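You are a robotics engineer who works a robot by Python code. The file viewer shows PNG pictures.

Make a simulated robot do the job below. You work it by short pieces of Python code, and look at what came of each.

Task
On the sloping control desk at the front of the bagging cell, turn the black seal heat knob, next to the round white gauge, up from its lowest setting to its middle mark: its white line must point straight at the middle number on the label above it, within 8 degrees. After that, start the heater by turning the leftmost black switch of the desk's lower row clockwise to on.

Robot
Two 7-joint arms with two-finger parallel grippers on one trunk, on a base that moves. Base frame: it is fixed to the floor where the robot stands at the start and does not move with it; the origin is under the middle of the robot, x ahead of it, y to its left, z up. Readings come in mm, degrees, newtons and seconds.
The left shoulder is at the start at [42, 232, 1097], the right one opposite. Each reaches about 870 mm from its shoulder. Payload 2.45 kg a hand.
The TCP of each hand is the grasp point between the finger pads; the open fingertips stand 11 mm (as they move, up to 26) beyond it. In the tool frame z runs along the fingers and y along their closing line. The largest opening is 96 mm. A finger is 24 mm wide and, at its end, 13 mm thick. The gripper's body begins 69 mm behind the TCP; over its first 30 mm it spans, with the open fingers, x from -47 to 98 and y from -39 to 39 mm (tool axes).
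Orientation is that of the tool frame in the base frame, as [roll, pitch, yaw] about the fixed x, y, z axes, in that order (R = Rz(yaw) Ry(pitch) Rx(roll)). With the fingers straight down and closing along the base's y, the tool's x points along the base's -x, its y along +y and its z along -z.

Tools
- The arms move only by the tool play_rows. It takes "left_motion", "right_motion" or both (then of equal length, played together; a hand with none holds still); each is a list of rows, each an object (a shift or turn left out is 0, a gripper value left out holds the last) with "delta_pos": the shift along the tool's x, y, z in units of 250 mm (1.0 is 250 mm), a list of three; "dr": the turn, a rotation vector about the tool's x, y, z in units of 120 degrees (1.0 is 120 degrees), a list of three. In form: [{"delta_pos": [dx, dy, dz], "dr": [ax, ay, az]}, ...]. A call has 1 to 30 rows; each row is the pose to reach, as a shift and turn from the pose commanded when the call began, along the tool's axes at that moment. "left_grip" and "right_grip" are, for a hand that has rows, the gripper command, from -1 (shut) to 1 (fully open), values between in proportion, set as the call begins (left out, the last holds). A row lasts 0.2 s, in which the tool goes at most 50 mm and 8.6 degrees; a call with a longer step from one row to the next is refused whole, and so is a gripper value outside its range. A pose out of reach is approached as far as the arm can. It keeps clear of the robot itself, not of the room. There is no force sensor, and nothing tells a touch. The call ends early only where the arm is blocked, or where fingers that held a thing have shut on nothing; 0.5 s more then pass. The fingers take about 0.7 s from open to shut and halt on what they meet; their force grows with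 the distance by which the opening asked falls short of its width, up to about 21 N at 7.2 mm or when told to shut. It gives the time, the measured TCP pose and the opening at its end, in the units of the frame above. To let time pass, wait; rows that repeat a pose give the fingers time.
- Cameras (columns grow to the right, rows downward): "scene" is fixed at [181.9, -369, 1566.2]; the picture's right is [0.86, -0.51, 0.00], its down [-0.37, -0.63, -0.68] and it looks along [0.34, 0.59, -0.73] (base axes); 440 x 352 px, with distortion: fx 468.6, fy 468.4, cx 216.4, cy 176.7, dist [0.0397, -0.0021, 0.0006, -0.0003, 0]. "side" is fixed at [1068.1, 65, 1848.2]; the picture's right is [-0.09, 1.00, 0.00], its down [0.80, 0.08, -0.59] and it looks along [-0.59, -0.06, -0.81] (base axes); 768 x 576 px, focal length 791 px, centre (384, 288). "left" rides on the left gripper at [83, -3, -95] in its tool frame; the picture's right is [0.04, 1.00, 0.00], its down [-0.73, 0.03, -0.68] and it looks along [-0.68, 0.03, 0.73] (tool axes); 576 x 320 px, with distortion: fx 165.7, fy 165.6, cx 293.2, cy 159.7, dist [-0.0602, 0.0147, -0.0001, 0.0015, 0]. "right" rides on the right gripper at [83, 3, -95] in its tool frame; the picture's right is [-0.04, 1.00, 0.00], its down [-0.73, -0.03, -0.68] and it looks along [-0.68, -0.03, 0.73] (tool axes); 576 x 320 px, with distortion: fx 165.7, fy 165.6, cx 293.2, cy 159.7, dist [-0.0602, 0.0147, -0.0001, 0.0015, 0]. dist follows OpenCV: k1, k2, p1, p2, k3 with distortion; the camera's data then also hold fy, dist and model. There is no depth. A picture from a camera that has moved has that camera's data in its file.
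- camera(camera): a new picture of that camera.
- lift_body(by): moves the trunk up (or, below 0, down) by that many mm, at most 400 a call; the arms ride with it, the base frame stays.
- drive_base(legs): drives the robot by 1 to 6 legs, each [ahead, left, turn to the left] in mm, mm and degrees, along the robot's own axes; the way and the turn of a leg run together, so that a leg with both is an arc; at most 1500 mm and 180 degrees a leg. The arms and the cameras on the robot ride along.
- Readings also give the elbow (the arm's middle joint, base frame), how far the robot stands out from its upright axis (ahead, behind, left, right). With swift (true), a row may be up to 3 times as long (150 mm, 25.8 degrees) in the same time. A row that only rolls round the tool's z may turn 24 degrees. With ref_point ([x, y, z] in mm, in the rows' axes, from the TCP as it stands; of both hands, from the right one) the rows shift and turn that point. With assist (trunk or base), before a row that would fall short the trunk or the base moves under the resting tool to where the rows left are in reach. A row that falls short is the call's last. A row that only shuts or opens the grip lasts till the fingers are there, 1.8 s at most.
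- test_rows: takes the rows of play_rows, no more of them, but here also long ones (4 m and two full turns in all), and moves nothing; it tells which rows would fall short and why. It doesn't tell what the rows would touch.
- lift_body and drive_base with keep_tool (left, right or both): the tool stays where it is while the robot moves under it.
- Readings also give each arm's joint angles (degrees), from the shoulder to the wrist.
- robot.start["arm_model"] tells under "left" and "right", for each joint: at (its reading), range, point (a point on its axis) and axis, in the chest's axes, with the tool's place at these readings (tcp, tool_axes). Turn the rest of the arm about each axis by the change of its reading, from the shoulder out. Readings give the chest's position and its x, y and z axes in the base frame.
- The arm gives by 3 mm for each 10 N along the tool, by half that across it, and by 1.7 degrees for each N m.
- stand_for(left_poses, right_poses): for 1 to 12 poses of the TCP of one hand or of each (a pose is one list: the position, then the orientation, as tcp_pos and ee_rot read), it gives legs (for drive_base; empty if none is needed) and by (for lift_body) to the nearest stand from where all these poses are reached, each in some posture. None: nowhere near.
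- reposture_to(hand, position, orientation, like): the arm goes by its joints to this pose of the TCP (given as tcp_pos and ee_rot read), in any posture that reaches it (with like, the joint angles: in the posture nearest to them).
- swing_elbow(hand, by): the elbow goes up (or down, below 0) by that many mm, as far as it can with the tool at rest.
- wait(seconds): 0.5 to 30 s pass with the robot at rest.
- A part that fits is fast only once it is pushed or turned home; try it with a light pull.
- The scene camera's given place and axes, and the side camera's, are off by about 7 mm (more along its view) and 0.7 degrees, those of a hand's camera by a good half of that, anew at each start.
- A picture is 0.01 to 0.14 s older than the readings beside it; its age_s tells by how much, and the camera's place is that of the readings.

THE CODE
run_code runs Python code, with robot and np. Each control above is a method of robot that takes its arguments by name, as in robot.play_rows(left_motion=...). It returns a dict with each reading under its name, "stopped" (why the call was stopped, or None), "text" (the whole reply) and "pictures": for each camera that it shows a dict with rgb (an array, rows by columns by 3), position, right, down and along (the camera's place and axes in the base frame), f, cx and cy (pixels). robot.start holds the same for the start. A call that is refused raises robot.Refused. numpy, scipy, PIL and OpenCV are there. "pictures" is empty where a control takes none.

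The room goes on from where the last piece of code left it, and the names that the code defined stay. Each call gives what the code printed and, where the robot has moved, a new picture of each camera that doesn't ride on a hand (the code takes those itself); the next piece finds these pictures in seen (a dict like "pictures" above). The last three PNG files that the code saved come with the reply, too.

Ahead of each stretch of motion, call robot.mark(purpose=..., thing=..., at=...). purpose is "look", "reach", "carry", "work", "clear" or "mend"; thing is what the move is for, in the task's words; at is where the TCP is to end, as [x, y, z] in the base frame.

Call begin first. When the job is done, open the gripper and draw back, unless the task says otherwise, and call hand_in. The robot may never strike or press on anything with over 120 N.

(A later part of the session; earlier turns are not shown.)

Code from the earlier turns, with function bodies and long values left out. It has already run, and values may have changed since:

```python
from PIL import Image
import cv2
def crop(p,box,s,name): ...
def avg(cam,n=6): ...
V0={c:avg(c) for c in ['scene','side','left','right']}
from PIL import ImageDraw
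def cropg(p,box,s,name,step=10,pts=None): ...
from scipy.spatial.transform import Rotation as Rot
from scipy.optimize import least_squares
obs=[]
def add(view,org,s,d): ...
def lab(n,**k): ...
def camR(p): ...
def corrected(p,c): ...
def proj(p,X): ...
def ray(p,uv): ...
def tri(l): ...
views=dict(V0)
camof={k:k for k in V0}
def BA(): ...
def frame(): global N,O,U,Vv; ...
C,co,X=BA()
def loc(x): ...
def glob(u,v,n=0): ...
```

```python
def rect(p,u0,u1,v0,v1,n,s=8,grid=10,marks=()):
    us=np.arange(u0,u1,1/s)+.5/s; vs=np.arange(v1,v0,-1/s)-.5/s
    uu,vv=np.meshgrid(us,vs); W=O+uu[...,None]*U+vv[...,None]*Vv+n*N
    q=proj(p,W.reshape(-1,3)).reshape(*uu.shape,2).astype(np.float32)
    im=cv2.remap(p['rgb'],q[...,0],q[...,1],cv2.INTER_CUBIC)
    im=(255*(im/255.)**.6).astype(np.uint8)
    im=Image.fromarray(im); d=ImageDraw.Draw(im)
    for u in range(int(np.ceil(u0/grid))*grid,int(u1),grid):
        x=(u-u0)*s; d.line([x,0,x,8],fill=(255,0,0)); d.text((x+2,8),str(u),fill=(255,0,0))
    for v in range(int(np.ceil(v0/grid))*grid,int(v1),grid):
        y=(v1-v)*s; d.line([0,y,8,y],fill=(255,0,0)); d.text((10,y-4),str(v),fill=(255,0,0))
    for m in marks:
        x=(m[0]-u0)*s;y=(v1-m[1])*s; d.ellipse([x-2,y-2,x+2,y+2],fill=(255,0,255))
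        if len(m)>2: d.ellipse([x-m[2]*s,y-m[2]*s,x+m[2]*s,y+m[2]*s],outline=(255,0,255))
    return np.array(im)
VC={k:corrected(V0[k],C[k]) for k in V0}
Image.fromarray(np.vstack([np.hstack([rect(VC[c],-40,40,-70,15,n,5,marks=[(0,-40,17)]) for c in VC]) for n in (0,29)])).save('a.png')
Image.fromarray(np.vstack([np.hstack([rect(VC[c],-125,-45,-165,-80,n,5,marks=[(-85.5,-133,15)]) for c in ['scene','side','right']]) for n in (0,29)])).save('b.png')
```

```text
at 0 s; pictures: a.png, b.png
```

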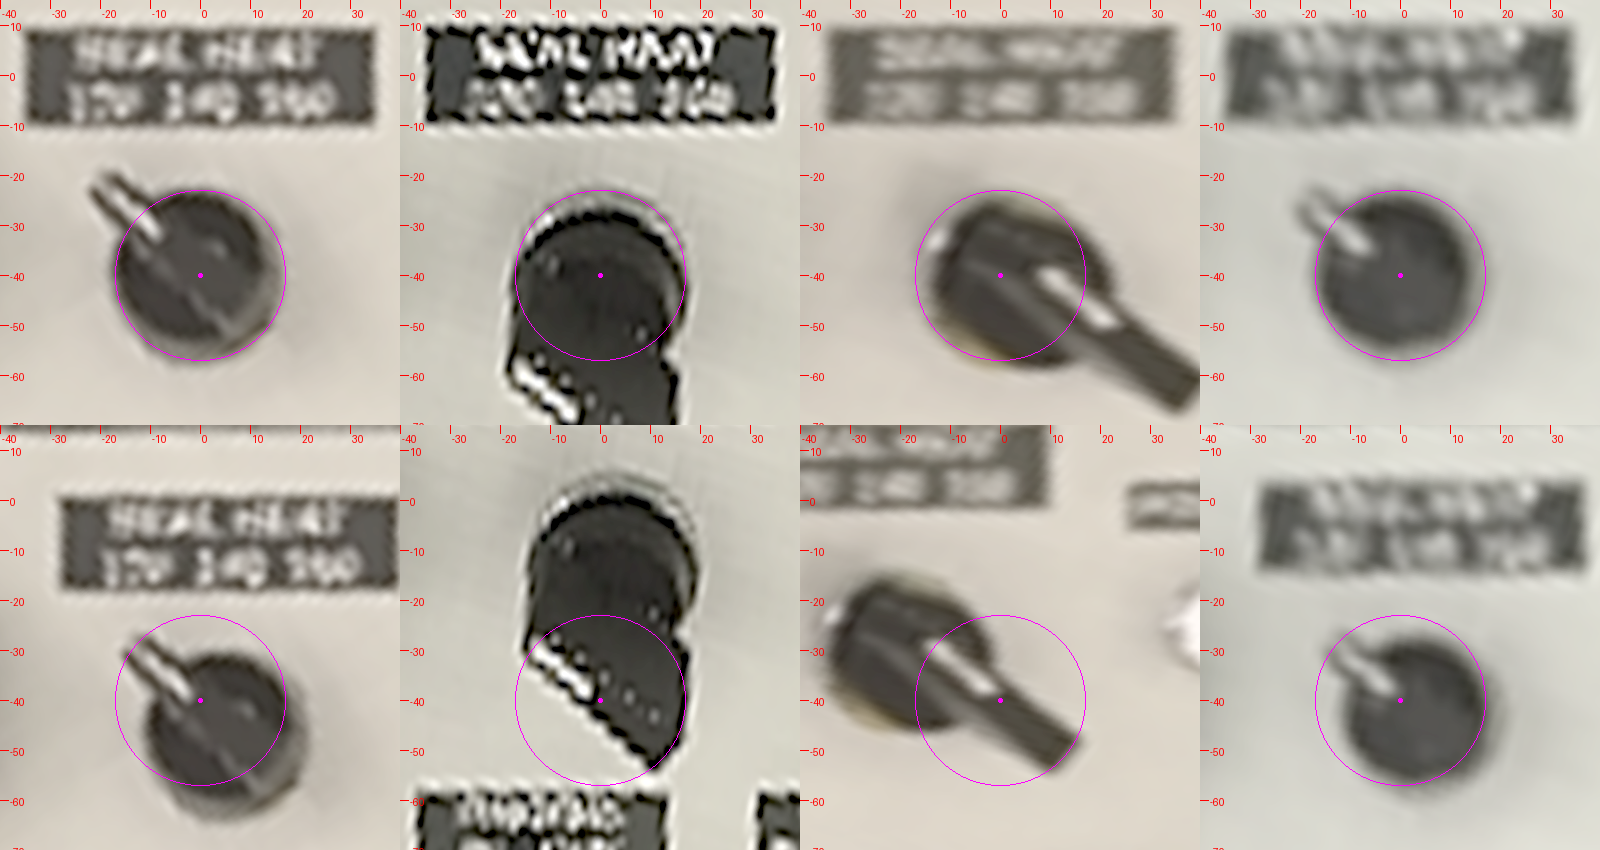

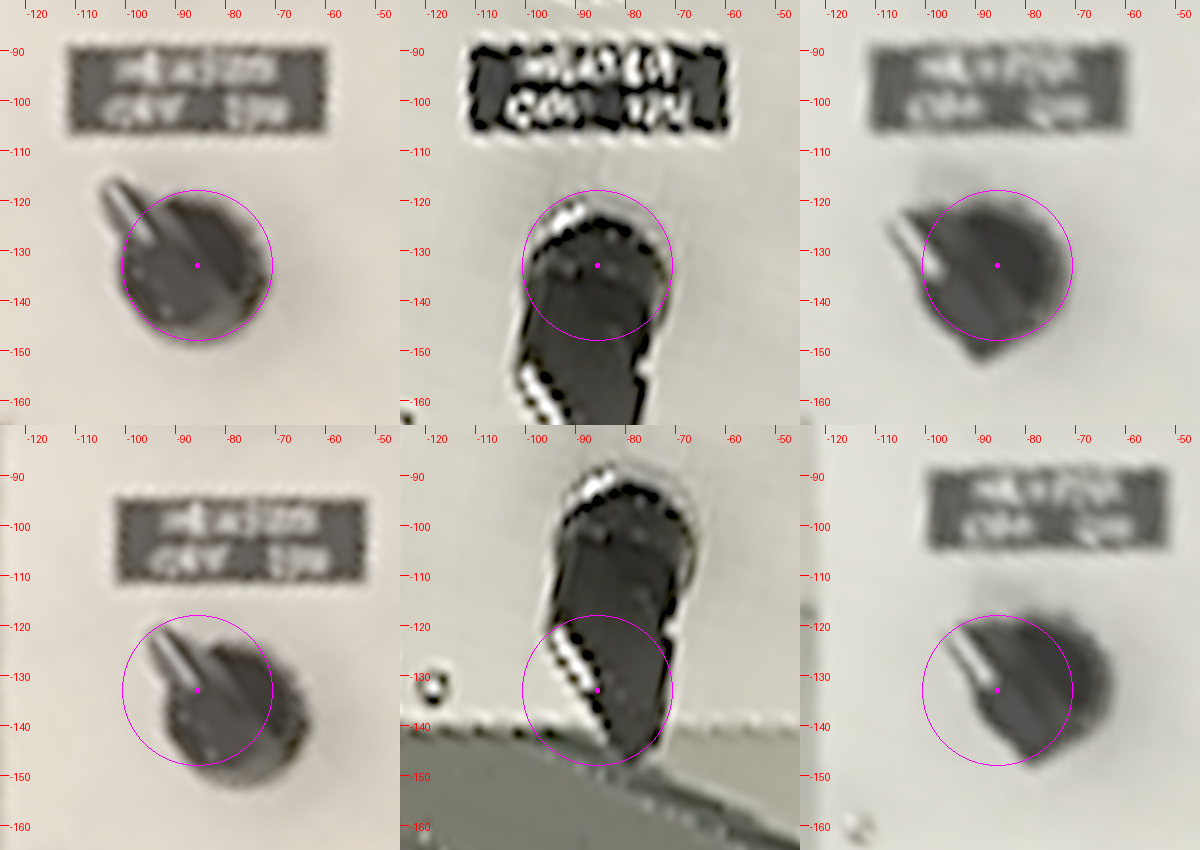

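```python
KN=(0,-40.3); HT=(-85.5,-133.8)
def toolR(th):
    d=Vv*np.cos(np.radians(th))+U*np.sin(np.radians(th)); x=-d; z=-N
    return np.array([x,np.cross(z,x),z]).T
def pose(r,h='right'): return np.array(r[h+'_tcp_pos'],float),Rot.from_euler('xyz',r[h+'_ee_rot'],degrees=True).as_matrix()
def rows(base,ps):
    p0,R0_=base
    return [{'delta_pos':(R0_.T@(p-p0)/250).tolist(),'dr':(np.degrees(Rot.from_matrix(R0_.T@R).as_rotvec())/120).tolist()} for p,R in ps]
cur=pose(robot.start)
plan=[(glob(*KN,85),toolR(-50)),(glob(*KN,40),toolR(-50)),(glob(*KN,40),toolR(0)),(glob(*KN,80),toolR(0)),(glob(*HT,80),toolR(-35)),(glob(*HT,40),toolR(-35)),(glob(*HT,40),toolR(35)),(glob(*HT,150),toolR(35))]
for p,R in plan: print(p,Rot.from_matrix(R).as_euler('xyz',degrees=True))
t=robot.test_rows(right_motion=rows(cur,plan)); print(t)
print(robot.stand_for(right_poses=[list(p)+list(Rot.from_matrix(R).as_euler('xyz',degrees=True)) for p,R in plan]))
Image.fromarray(np.hstack([rect(VC[c],165,230,-165,-100,29,8,marks=[(196.6,-133.8,15)]) for c in ['side','left','right']])).save('a.png')
```

```text
[563.84 -41.19 892.6 ] [-164.41   12.63 -108.21]
[578.29 -35.97 850.31] [-164.41   12.63 -108.21]
[578.29 -35.97 850.31] [-179.94   19.97 -159.94]
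[565.44 -40.61 887.9 ] [-179.94   19.97 -159.94]
[453.59   9.56 855.88] [-168.18   16.21 -123.26]
[466.44  14.2  818.29] [-168.18   16.21 -123.26]
[466.44  14.2  818.29] [168.28  16.28 163.37]
[431.11   1.43 921.67] [168.28  16.28 163.37]
{'stopped': None, 'text': 'right hand would fall short: row 1, 2 (row 1: joint 7 at its end (1 is at the shoulder); short by 6.0 mm and 2.0 degrees; another posture of the arm reaches the last pose; with assist the robot looks for a place from which the rows are in reach)', 'right hand would fall short': 'row 1, 2 (row 1: joint 7 at its end (1 is at the shoulder); short by 6.0 mm and 2.0 degrees; another posture of the arm reaches the last pose; with assist the robot looks for a place from which the rows are in reach)', 'pictures': {}}
{'stopped': None, 'text': 'legs: []\nby: 0.0', 'legs': [], 'by': 0.0, 'pictures': {}}
at 0 s; pictures: scene, side, a.png
```

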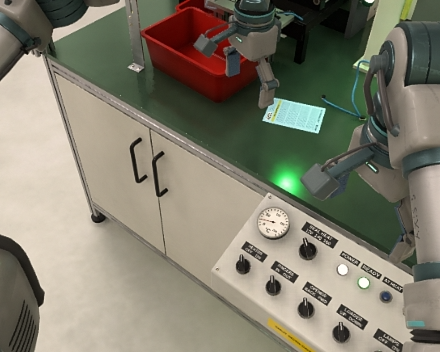

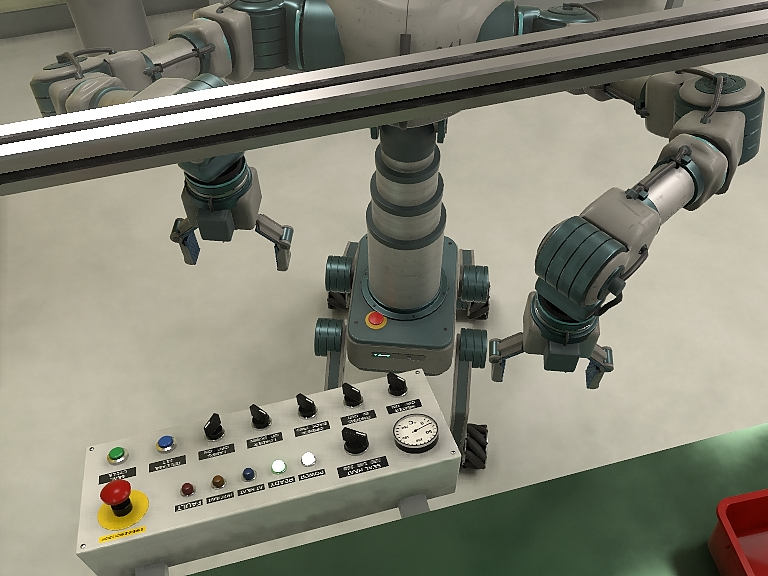

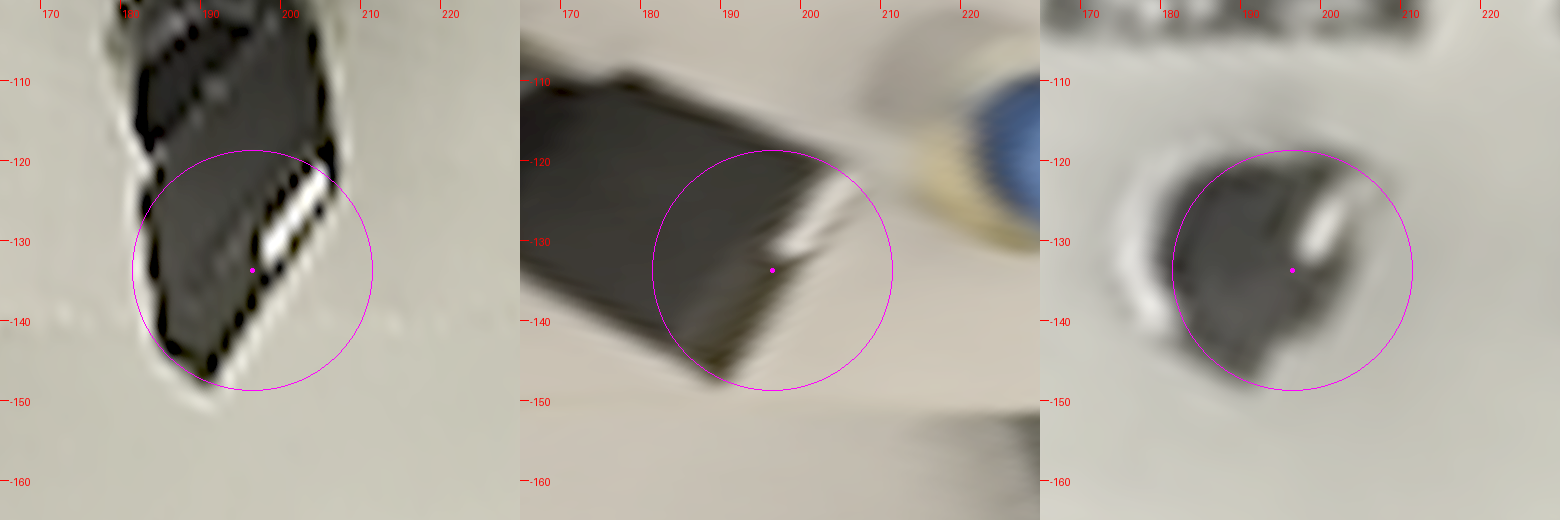

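```python
def toolR(th):
    d=Vv*np.cos(np.radians(th))+U*np.sin(np.radians(th)); x=d; z=-N
    return np.array([x,np.cross(z,x),z]).T
plan=[(glob(*KN,85),toolR(-50)),(glob(*KN,40),toolR(-50)),(glob(*KN,40),toolR(0)),(glob(*KN,80),toolR(0)),(glob(*HT,80),toolR(-35)),(glob(*HT,40),toolR(-35)),(glob(*HT,40),toolR(35)),(glob(*HT,150),toolR(35))]
print(robot.test_rows(right_motion=rows(cur,plan))['text'])
AM=robot.start['arm_model']
def fk(q,h,r):
    m=AM[h]; T=np.eye(4); pts=[]
    for i in range(7):
        a=np.array(m['axis'][i]);p=np.array(m['point'][i]); pts.append(T[:3,:3]@p+T[:3,3])
        Ri=Rot.from_rotvec(a/np.linalg.norm(a)*np.radians(q[i]-m['at'][i])).as_matrix(); Ti=np.eye(4);Ti[:3,:3]=Ri;Ti[:3,3]=p-Ri@p; T=T@Ti
    Cx=np.array(r['chest axes']).T; c=np.array(r['chest position'])
    return c+Cx@(T[:3,:3]@np.array(m['tcp'])+T[:3,3]),Cx@T[:3,:3]@np.array(m['tool_axes']).T,np.array([c+Cx@p for p in pts])
q=np.array(robot.start['right_joint angles'],float); q[5]=114.9
rg=np.array(AM['right']['range'])
for p,R in plan:
    q0=q.copy()
    def f(q):
        a,B,_=fk(q,'right',robot.start); return np.r_[a-p,5*np.degrees(Rot.from_matrix(B.T@R).as_rotvec()),.02*(q-q0)]
    q=least_squares(f,q0,bounds=(rg[:,0],rg[:,1])).x; pts=fk(q,'right',robot.start)[2]
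    print(q.round(),'elbow',pts[3].round(),'wrist',pts[5].round())
```

```text
right hand would fall short: row 7, 8 (row 7: joint 7 at its end (1 is at the shoulder); short by 0.0 mm and 73.0 degrees; another posture of the arm reaches the last pose; with assist the robot looks for a place from which the rows are in reach)
[  79.   23.  -69.   96. -119.   91.   -4.] elbow [ 357. -341. 1012.] wrist [ 498.  -65. 1087.]
[  76.   22.  -72.   92. -122.   87.   -6.] elbow [ 355. -332.  994.] wrist [ 512.  -60. 1045.]
[  70.   19.  -62.   92. -129.   92.   40.] elbow [ 346. -319.  962.] wrist [ 512.  -60. 1045.]
[  72.   20.  -60.   96. -126.   97.   42.] elbow [ 350. -325.  976.] wrist [ 499.  -65. 1082.]
[  71.   19.  -72.  114. -127.   99.   29.] elbow [ 348. -319.  966.] wrist [ 387.  -14. 1050.]
[  69.   19.  -75.  110. -131.   94.   27.] elbow [ 342. -316.  951.] wrist [ 400.  -10. 1013.]
[  54.   13.  -58.  110. -144.  106.   84.] elbow [ 304. -283.  880.] wrist [ 400.  -10. 1013.]
[  68.   15.  -58.  120. -126.  115.   97.] elbow [ 347. -294.  951.] wrist [ 365.  -23. 1116.]
at 0 s; pictures: scene, side
```

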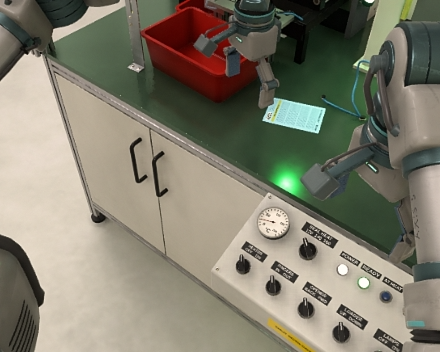

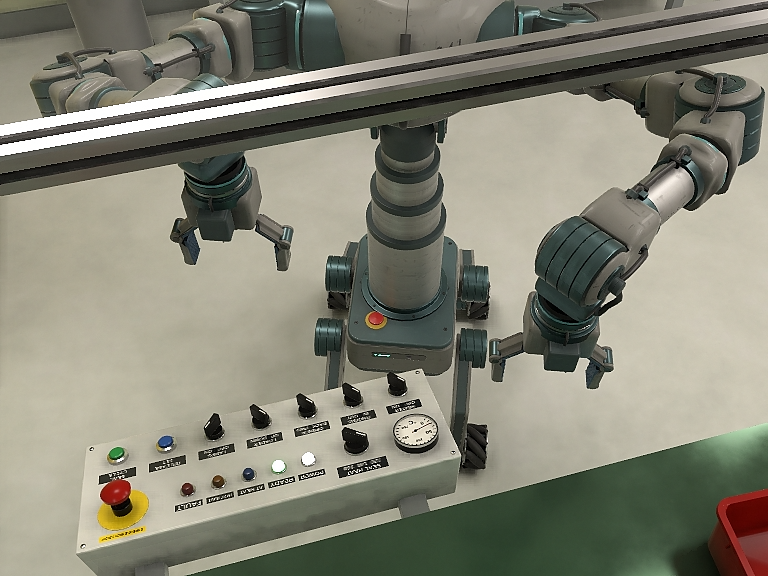

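```python
def rows(base,ps):
    p0,R0_=base; out=[]; last=np.zeros(3)
    for p,R in ps:
        v=np.degrees(Rot.from_matrix(R0_.T@R).as_rotvec()); n=np.linalg.norm(v)
        if n>1e-6:
            w=v*(n-360)/n
            if np.linalg.norm(w-last)<np.linalg.norm(v-last): v=w
        last=v; out.append({'delta_pos':(R0_.T@(p-p0)/250).tolist(),'dr':(v/120).tolist()})
    return out
print(robot.test_rows(right_motion=rows(cur,plan))['text'])
def ease(n,a=.25):
    t=(np.arange(n)+.5)/n; v=np.minimum(1,np.minimum(t,1-t)/a); return np.cumsum(v)/v.sum()
def seg(a,b,n,aa=.25):
    rv=Rot.from_matrix(a[1].T@b[1]).as_rotvec()
    return [(a[0]+(b[0]-a[0])*s,a[1]@Rot.from_rotvec(rv*s).as_matrix()) for s in ease(n,aa)]
def steps(base,ps):
    l=[base]+ps
    return max(np.linalg.norm(b[0]-a[0]) for a,b in zip(l,l[1:])),max(np.degrees(Rot.from_matrix(a[1].T@b[1]).magnitude()) for a,b in zip(l,l[1:]))
pre=(glob(*KN,75),toolR(-50))
ps=seg(cur,pre,17,.2)
# bend the way so that it ends along the knob's axis
c1=glob(*KN,170)
ps=[((1-s)**2*cur[0]+2*s*(1-s)*c1+s*s*pre[0],R) for s,(_,R) in zip(ease(17,.2),ps)]
print(steps(cur,ps)); print(robot.test_rows(right_motion=rows(cur,ps))['text'])
for p,R in ps: print(p.round(),'cam edge',(p+R@[115,0,-100]).round())
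```

```text
every row is in reach
(np.float64(26.511358121950167), np.float64(8.145251145113274))
every row is in reach
[ 513. -164. 1125.] cam edge [ 397. -162. 1225.]
[ 514. -157. 1115.] cam edge [ 399. -149. 1215.]
[ 517. -145. 1099.] cam edge [ 402. -128. 1198.]
[ 521. -130. 1078.] cam edge [ 409. -100. 1176.]
[ 524. -117. 1057.] cam edge [ 417.  -74. 1156.]
[ 528. -104. 1036.] cam edge [ 427.  -50. 1136.]
[ 532.  -92. 1017.] cam edge [ 438.  -27. 1118.]
[536. -82. 998.] cam edge [ 451.   -7. 1100.]
[540. -73. 980.] cam edge [ 465.   10. 1084.]
[544. -65. 963.] cam edge [ 480.   25. 1069.]
[548. -58. 947.] cam edge [ 496.   37. 1054.]
[553. -52. 931.] cam edge [ 513.   46. 1041.]
[557. -47. 916.] cam edge [ 530.   52. 1028.]
[561. -43. 901.] cam edge [ 548.   55. 1017.]
[564. -41. 891.] cam edge [ 560.   56. 1009.]
[566. -40. 885.] cam edge [ 568.   55. 1004.]
[567. -40. 883.] cam edge [ 570.   55. 1002.]
at 0 s; pictures: scene, side
```

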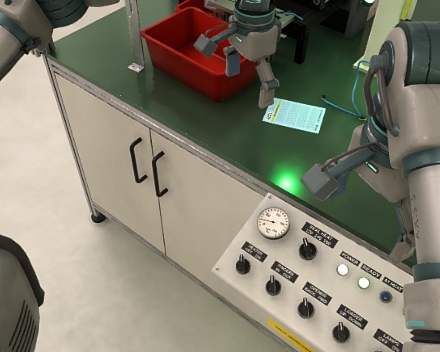

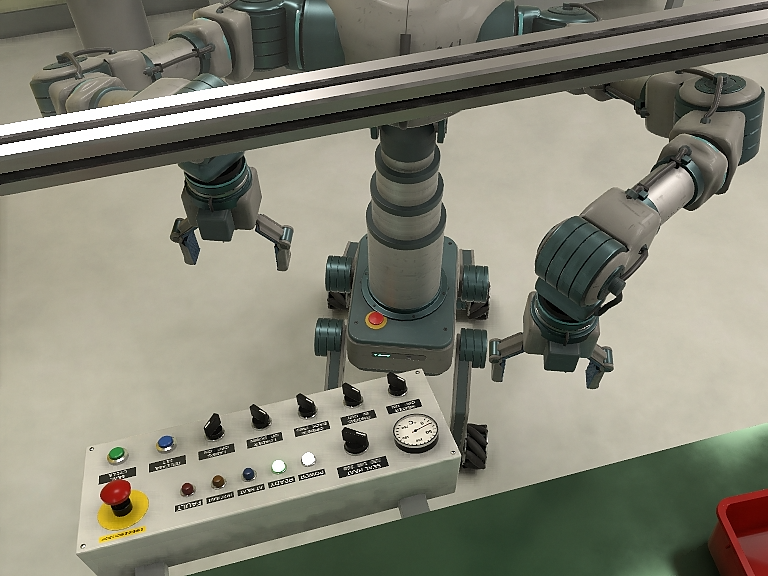

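```python
def grip(mm): return mm/48-1
def report(r):
    p,R=pose(r); x=R[:,0]
    print('stopped',r['stopped'],'loc',loc(p),'theta',round(np.degrees(np.arctan2(x@U,x@Vv)),2),'tilt',round(np.degrees(np.arccos(min(1,-R[:,2]@N))),2),'gap',r['right_finger_gap'])
def play(ps,g=None):
    global cur,last
    k={} if g is None else {'right_grip':g}
    r=robot.play_rows(right_motion=rows(cur,ps),**k); cur=ps[-1]; last=r
    print(r['text']); report(r); return r
robot.mark(purpose='reach',thing='black seal heat knob',at=glob(*KN,40).round(1).tolist())
r=play(ps,grip(32))
V1={c:avg(c,4) for c in ['scene','side','left','right']}
cropg(V1['right'],(130,0,460,260),4,'a.png',20)
cropg(V1['left'],(0,0,288,200),4,'b.png',20)
```

```text
t: 4.5
left_tcp_pos: [594.3, 198.5, 1054.2]
left_ee_rot: [180.0, 0.0, -179.9]
left_finger_gap: 96.3
left_joint angles: [120.3, 30.0, -102.7, 71.4, 109.6, -96.3, 40.2]
left_elbow: [330.5, 376.8, 1220.2]
right_tcp_pos: [565.4, -39.0, 883.6]
right_ee_rot: [164.4, -12.7, 71.8]
right_finger_gap: 31.7
right_joint angles: [98.0, 25.9, -94.9, 97.6, -105.4, 73.5, 4.5]
right_elbow: [363.0, -354.4, 1105.3]
right joints allow a turn about the tool's z of: [200.0, -170.0]
trunk travel left (down, up): [-266.0, 300.0]
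robot x, y, heading: [3.1, -1.6, 0.0]
stands out: [648.0, 305.0, 455.0, 419.0]
chest position: [27.5, 1.1, 1098.2]
chest axes: [[0.9937, -0.0001, -0.1124], [0.0, 1.0, -0.0006], [0.1124, 0.0006, 0.9937]]
stopped None loc [ -1.53 -41.29  75.78] theta -49.99 tilt 0.07 gap 31.7
at 4 s; pictures: scene, side, a.png, b.png
```

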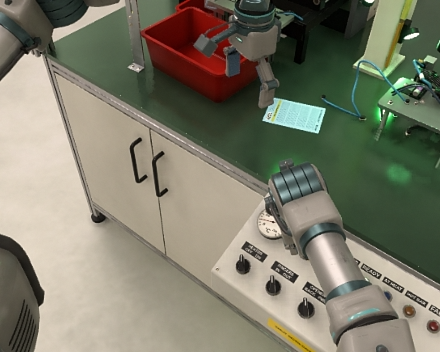

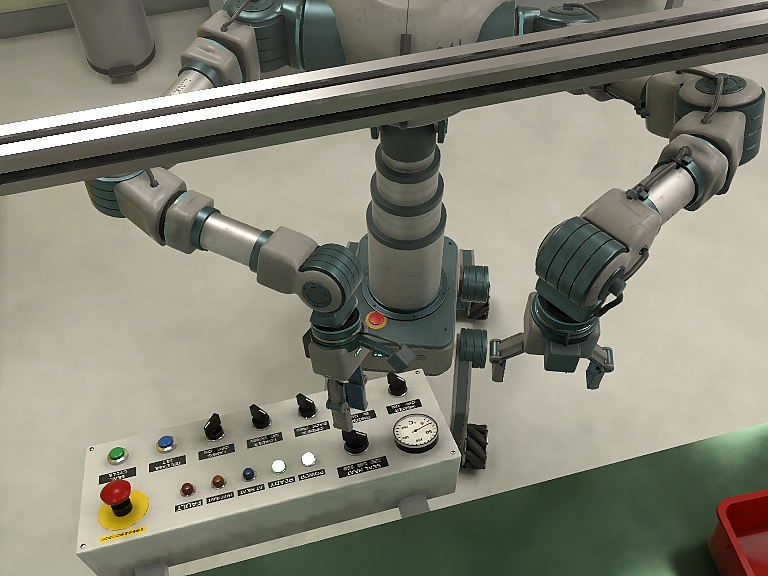

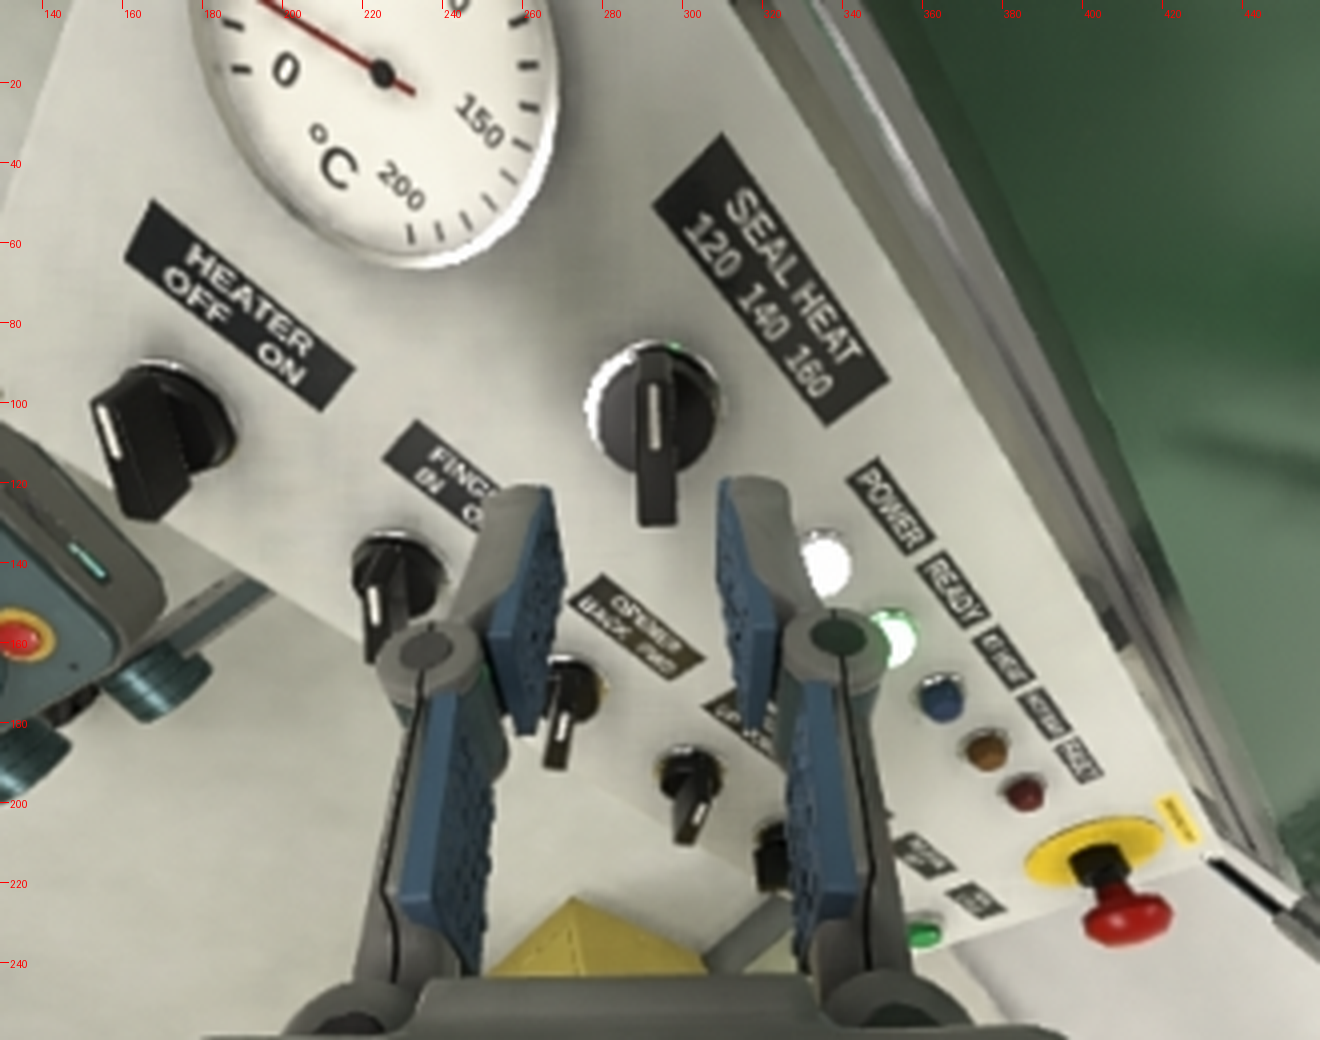

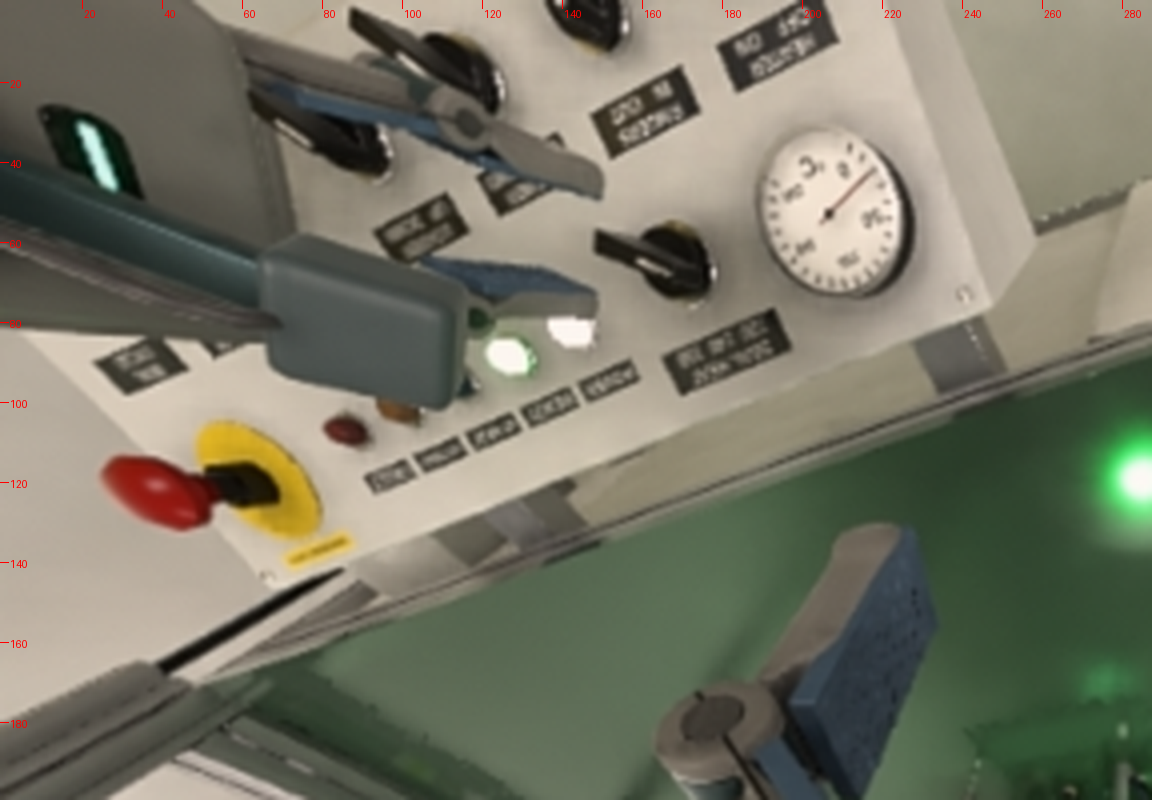

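```python
views['r1']=V1['right'];camof['r1']='right'
add('r1',(130,0),4,{**lab('seal',TL=(721,132),TR=(891,380),BR=(829,427),BL=(651,205)),**lab('heat',TL=(152,199),TR=(356,369),BR=(322,413),BL=(123,258)),**lab('fing',TL=(416,419),BL=(381,459)),**lab('open',TL=(603,573),TR=(706,658),BR=(672,681),BL=(568,602)),'load_BL':(702,707),'*g':(382,74),'*ko':(655,385),'*ki':(655,449),'*ho':(102,406),'*hi':(118,458)})
C,co,X=BA();print(C);frame()
for k,v in X.items():
    if k[0]=='*' or k[:4] in('seal','heat'): print(k,v,loc(v))
report(last)
W1={k:corrected(V1[k],C[k]) for k in V1}
p,R=pose(last)
tips=[p+R@[x,y,z] for x in(-12,12) for y in(-15.85,15.85) for z in (25,)]
cropg(W1['right'],(230,70,350,200),8,'a.png',10,proj(W1['right'],tips))
cropg(W1['side'],(310,360,400,470),9,'b.png',10,proj(W1['side'],tips))
Image.fromarray(np.vstack([np.hstack([rect(W1['right'],-40,40,-70,15,n,6,marks=[(*KN,17)]) for n in (0,9,29)]),np.hstack([rect(W1['right'],-125,-45,-165,-80,n,6,marks=[(*HT,15)]) for n in (0,9,29)])])).save('c.png')
```

```text
rms 0.48697878829167496
{'scene': array([ 3.54, -1.11,  6.88, -0.22,  0.55, -0.08]), 'side': array([-2.31, -2.64,  0.55, -0.01, -0.35,  0.27]), 'left': array([-1.72,  1.75,  1.84,  0.18,  0.21,  0.02]), 'right': array([ 3.25,  2.32,  6.84, -0.2 ,  0.51,  0.13])}
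N [-32.26 -11.97  93.89] U [ 34.46 -93.87  -0.13] V [88.16 32.32 34.41] O [629.77 -16.12 830.12] tilt 20.12671362338852
*g [569.81  52.05 832.25] [-84.66 -30.09  13.19]
*hi [476.08  18.74 813.39] [ -85.66 -129.98   29.7 ]
*ho [482.04  29.07 815.28] [ -93.3  -120.73   28.32]
*ki [586.04 -29.79 844.29] [ -2.25 -38.09  29.05]
*ko [590.57 -16.41 847.31] [-13.25 -28.74  28.82]
heat_BL [498.78  53.54 793.98] [-110.49 -105.4    -0.01]
heat_BR [516.52   4.98 793.92] [ -58.78 -105.48    0.02]
heat_TL [513.88  58.91 799.88] [-110.33  -88.32    0.01]
heat_TR [531.55  10.66 799.77] [-58.94 -88.37  -0.02]
seal_BL [609.14  13.5  826.8 ] [-34.9   -9.75  -0.01]
seal_BR [633.59 -51.93 826.89] [34.94 -9.31  0.02]
seal_TL [626.06  19.68 833.42] [-34.89   9.43   0.01]
seal_TR [650.27 -45.72 833.38] [34.85  9.63 -0.01]
stopped None loc [ -0.77 -45.74  73.72] theta -49.93 tilt 0.16 gap 31.7
at 4 s; pictures: a.png, b.png, c.png
```

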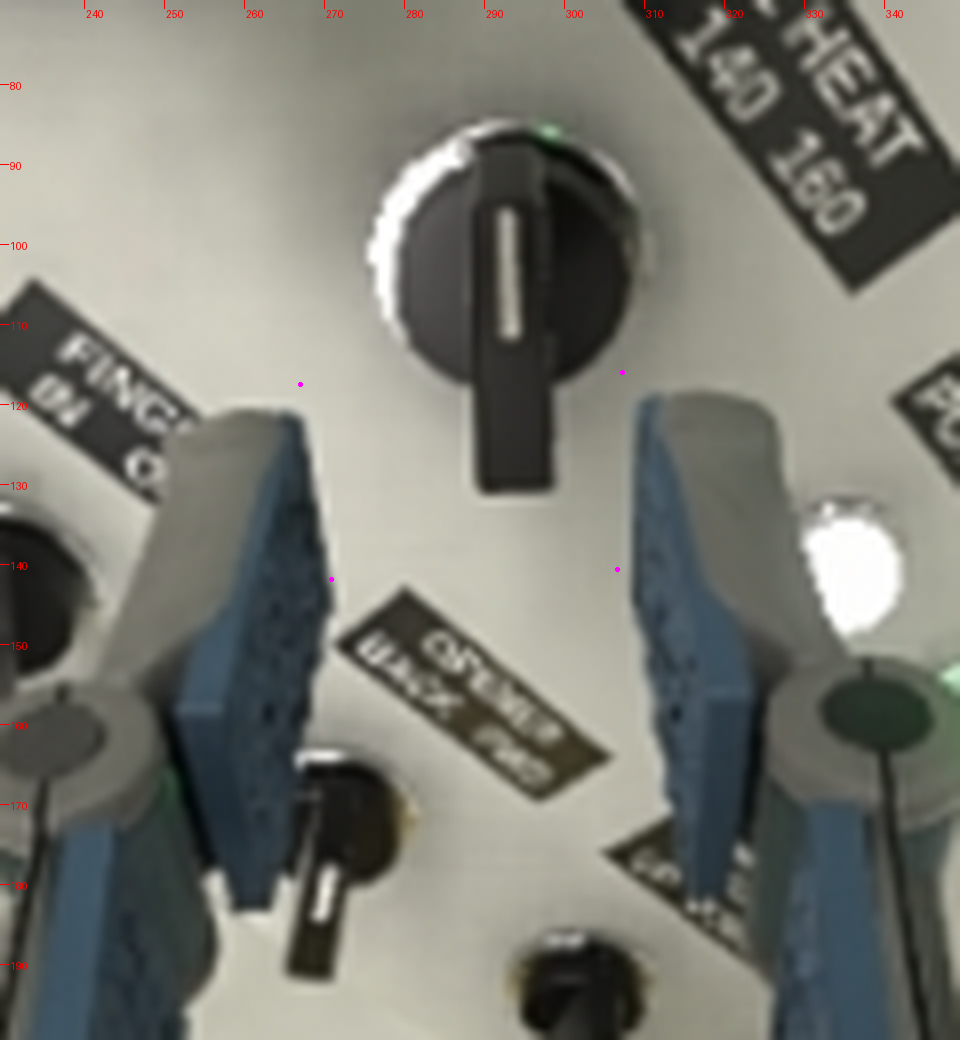

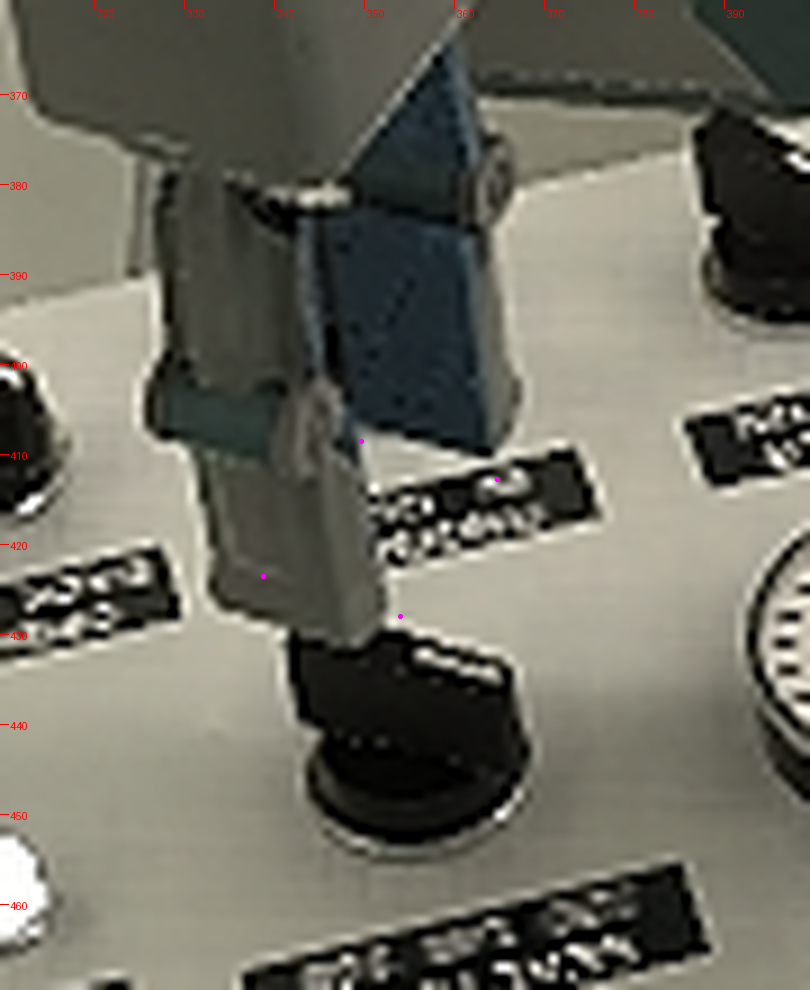

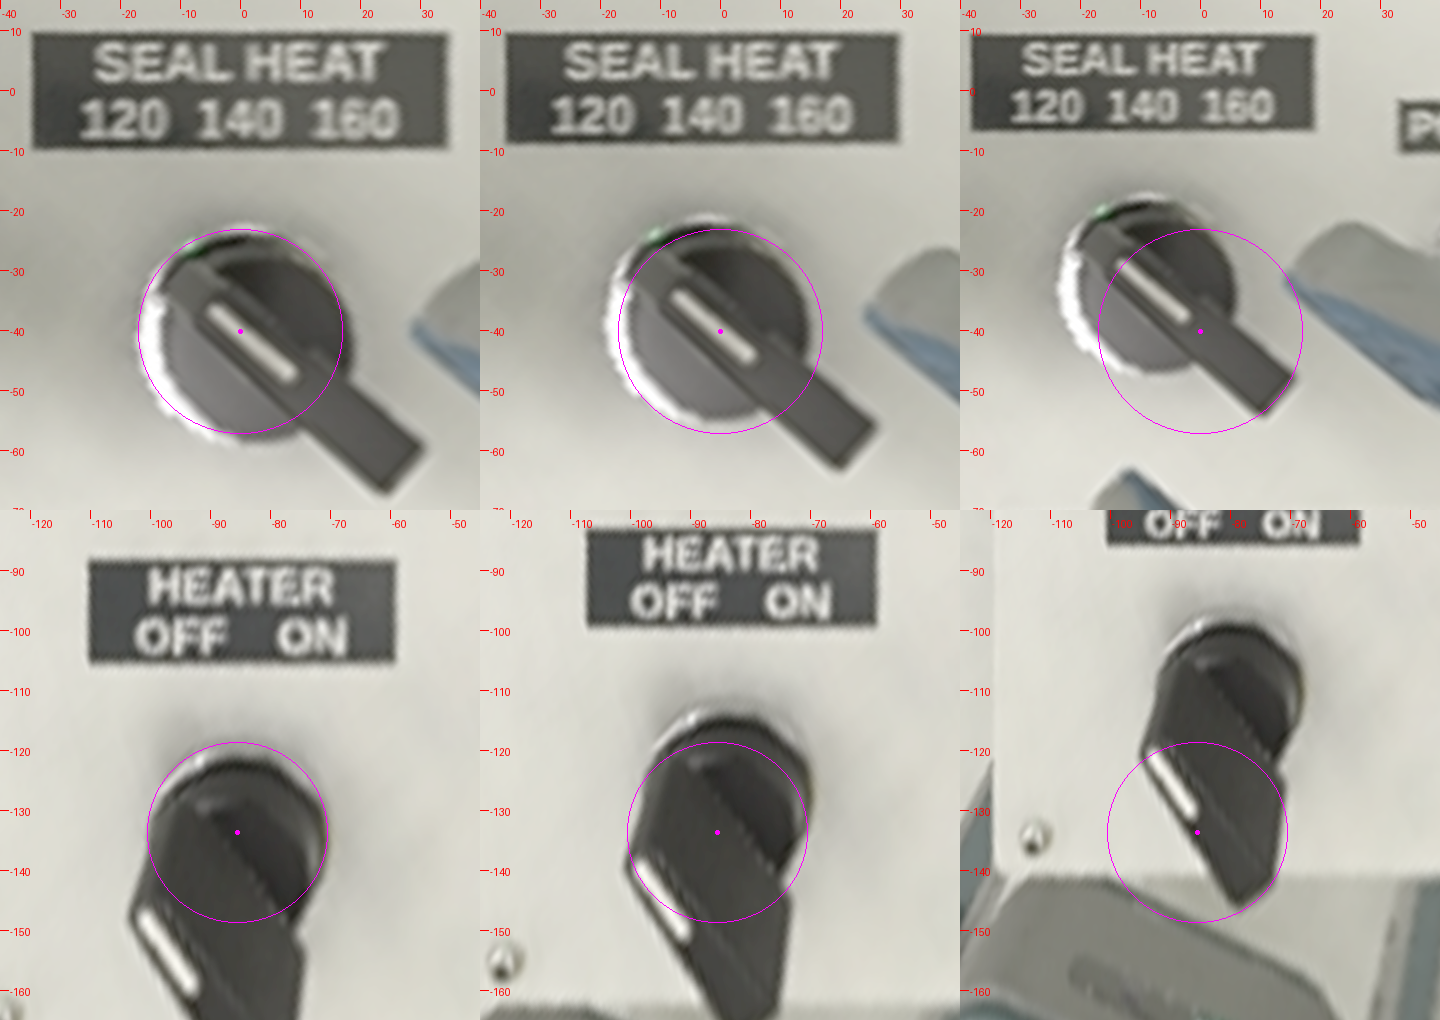

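```python
views['s1']=V1['side'];camof['s1']='side';views['l1']=V1['left'];camof['l1']='left'
P0=pose(robot.start);P1=pose(last)
def px(org,s,v): return np.array([org[0]+v[0]/s-.5,org[1]+v[1]/s-.5])
fobs=[('r1',1,1,-1,px((230,70),8,(301,418))),('r1',1,-1,-1,px((230,70),8,(333,605))),('r1',1,1,1,px((230,70),8,(641,402))),('r1',1,-1,1,px((230,70),8,(632,597))),
('s1',1,1,-1,px((310,360),9,(485,456))),('l1',1,1,-1,px((0,0),4,(602,199))),('l1',1,1,1,px((0,0),4,(596,291))),
('right',0,1,-1,px((190,0),6,(184,808))),('right',0,-1,-1,px((190,0),6,(243,955))),('right',0,1,1,px((190,0),6,(1007,778))),('right',0,-1,1,px((190,0),6,(965,925)))]
def BA2():
    names=sorted(X); cams=['scene','side','left','right']
    X0=np.array([X[n] for n in names])
    pl=[i for i,n in enumerate(names) if n[0]!='*' and not n.startswith('scr')]
    vs=sorted({v for v,_,_ in obs})
    idx={v:([names.index(k) for w,k,_ in obs if w==v],np.array([uv for w,_,uv in obs if w==v])) for v in vs}
    def res(z):
        C=z[:24].reshape(4,6); co=z[24:27]; F=z[27:32]; X=z[32:].reshape(-1,3); r=[]
        for v,i,sx,sy,uv in fobs:
            p,R=(P0,P1)[i]; r.append((proj(corrected(views[v],C[cams.index(camof[v])]),p+R@[sx*F[0],sy*F[1+i],F[3+i]])[0]-uv)/.7)
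        r.append((F-[11,48,15.9,11,24])/[1,.5,.5,.7,1.5])
        for v in vs:
            r.append(((proj(corrected(views[v],C[cams.index(camof[v])]),X[idx[v][0]])-idx[v][1])/.35).ravel())
        for i,c in enumerate(cams):
            s=np.array([4,4,7,.4,.4,.4])*(1 if i<2 else .55); r.append(C[i]/s)
        r.append((X[pl,:2]@co[:2]+co[2]-X[pl,2])/.2)
        return np.concatenate(r)
    s=least_squares(res,np.r_[np.concatenate([C[c] for c in cams]),co,[11,48,15.9,11,24],X0.ravel()],loss='soft_l1',f_scale=2,x_scale='jac')
    z=s.x; print('rms',np.sqrt(np.mean(s.fun**2)),'F',z[27:32],s.fun[:22])
    return dict(zip(cams,z[:24].reshape(4,6))),z[24:27],dict(zip(names,z[32:].reshape(-1,3)))
C,co,X=BA2();print(C);frame()
for k,v in X.items():
    if k[0]=='*' or k[:4] in('seal','heat'): print(k,v,loc(v))
report(last)
W1={k:corrected(V1[k],C[k]) for k in V1}; VC={k:corrected(V0[k],C[k]) for k in V0}
KN=(0,-40);HT=(-85,-133)
Image.fromarray(np.vstack([np.hstack([rect(p,-25,25,-65,-15,29,9,marks=[(*KN,17)]) for p in (W1['right'],VC['left'],VC['side'])]),np.hstack([rect(p,-110,-60,-158,-108,29,9,marks=[(*HT,15)]) for p in (W1['right'],VC['right'],VC['side'])])])).save('c.png')
```

```text
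rms 0.529318755591026 F [11.56 48.45 16.09 10.53 23.53] [-0.89 -0.68 -1.11  0.01 -1.41 -0.11 -0.84 -0.42  1.24 -0.4  -0.66  0.37 -0.21 -0.87  1.97  0.07  1.11 -0.92  0.48  0.03  1.21  0.44]
{'scene': array([ 3.45, -0.01,  9.63, -0.29,  0.6 , -0.05]), 'side': array([-2.33, -1.23,  2.83, -0.1 , -0.33,  0.3 ]), 'left': array([-1.48, -0.01,  4.93,  0.15,  0.22,  0.08]), 'right': array([ 2.75, -0.4 , 10.1 , -0.28,  0.56,  0.19])}
N [-32.38 -11.97  93.85] U [ 34.4  -93.9   -0.11] V [88.14 32.25 34.52] O [630.74 -15.97 825.98] tilt 20.193676590364085
*g [570.79  52.3  828.06] [-84.72 -30.11  13.19]
*hi [476.96  19.04 809.01] [ -85.75 -130.11   29.67]
*ho [482.94  29.38 810.91] [ -93.4  -120.84   28.28]
*ki [586.96 -29.61 840.12] [ -2.26 -38.1   29.09]
*ko [591.49 -16.21 843.17] [-13.29 -28.73  28.87]
heat_BL [499.74  53.82 789.67] [-110.55 -105.49   -0.02]
heat_BR [517.43   5.21 789.61] [ -58.82 -105.6     0.02]
heat_TL [514.84  59.18 795.58] [-110.39  -88.4     0.  ]
heat_TR [532.48  10.88 795.49] [-58.97 -88.47  -0.02]
seal_BL [610.12  13.69 822.64] [-34.94  -9.76  -0.01]
seal_BR [634.55 -51.82 822.74] [34.98 -9.32  0.02]
seal_TL [627.04  19.87 829.28] [-34.93   9.44   0.  ]
seal_TR [651.24 -45.6  829.25] [34.88  9.64 -0.01]
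stopped None loc [ -0.91 -45.12  77.99] theta -49.96 tilt 0.2 gap 31.7
at 4 s; pictures: c.png
```

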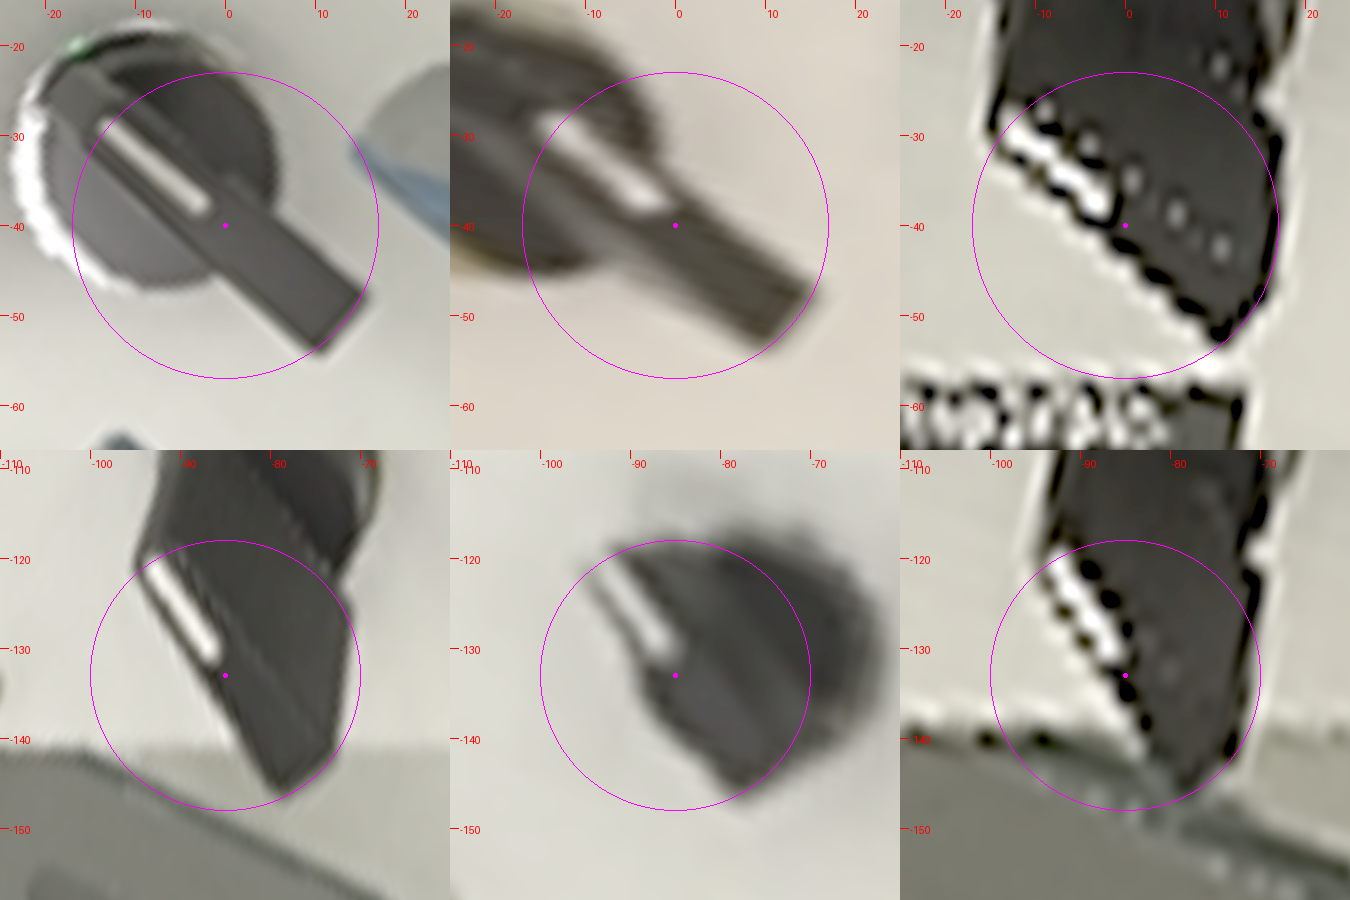

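```python
HT=(-84.7,-132.8)
cur=pose(last)
robot.mark(purpose='reach',thing='black seal heat knob',at=glob(*KN,40).round(1).tolist())
r=play(seg(cur,(glob(*KN,40),toolR(-50)),4))
def look():
    return {c:corrected(avg(c,3),C[c]) for c in ['scene','side','left','right']}
W2=look()
p,R=pose(last)
cropg(W2['right'],(230,70,350,200),8,'a.png',10,proj(W2['right'],[p+R@[x,0,loc(p)[2]-29] for x in(-17,0,17)]))
cropg(W2['side'],(310,380,400,480),9,'b.png',10)
cropg(W2['left'],(100,20,220,110),8,'c.png',10)
```

```text
t: 5.7
left_tcp_pos: [594.3, 198.4, 1054.2]
left_ee_rot: [180.0, 0.0, -179.9]
left_finger_gap: 96.3
left_joint angles: [120.3, 30.0, -102.7, 71.4, 109.6, -96.3, 40.2]
left_elbow: [330.5, 376.8, 1220.2]
right_tcp_pos: [582.5, -35.5, 850.4]
right_ee_rot: [164.5, -12.6, 71.8]
right_finger_gap: 31.7
right_joint angles: [94.7, 23.7, -96.2, 92.3, -107.6, 70.4, 2.4]
right_elbow: [368.0, -342.6, 1085.9]
right joints allow a turn about the tool's z of: [210.0, -170.0]
trunk travel left (down, up): [-266.0, 300.0]
robot x, y, heading: [3.1, -1.6, 0.0]
stands out: [648.0, 305.0, 455.0, 409.0]
chest position: [27.5, 0.5, 1098.3]
chest axes: [[0.9936, -0.0001, -0.1126], [0.0, 1.0, -0.0006], [0.1126, 0.0006, 0.9936]]
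stopped None loc [  1.72 -40.38  40.88] theta -49.99 tilt 0.33 gap 31.7
at 6 s; pictures: scene, side, a.png, b.png, c.png
```

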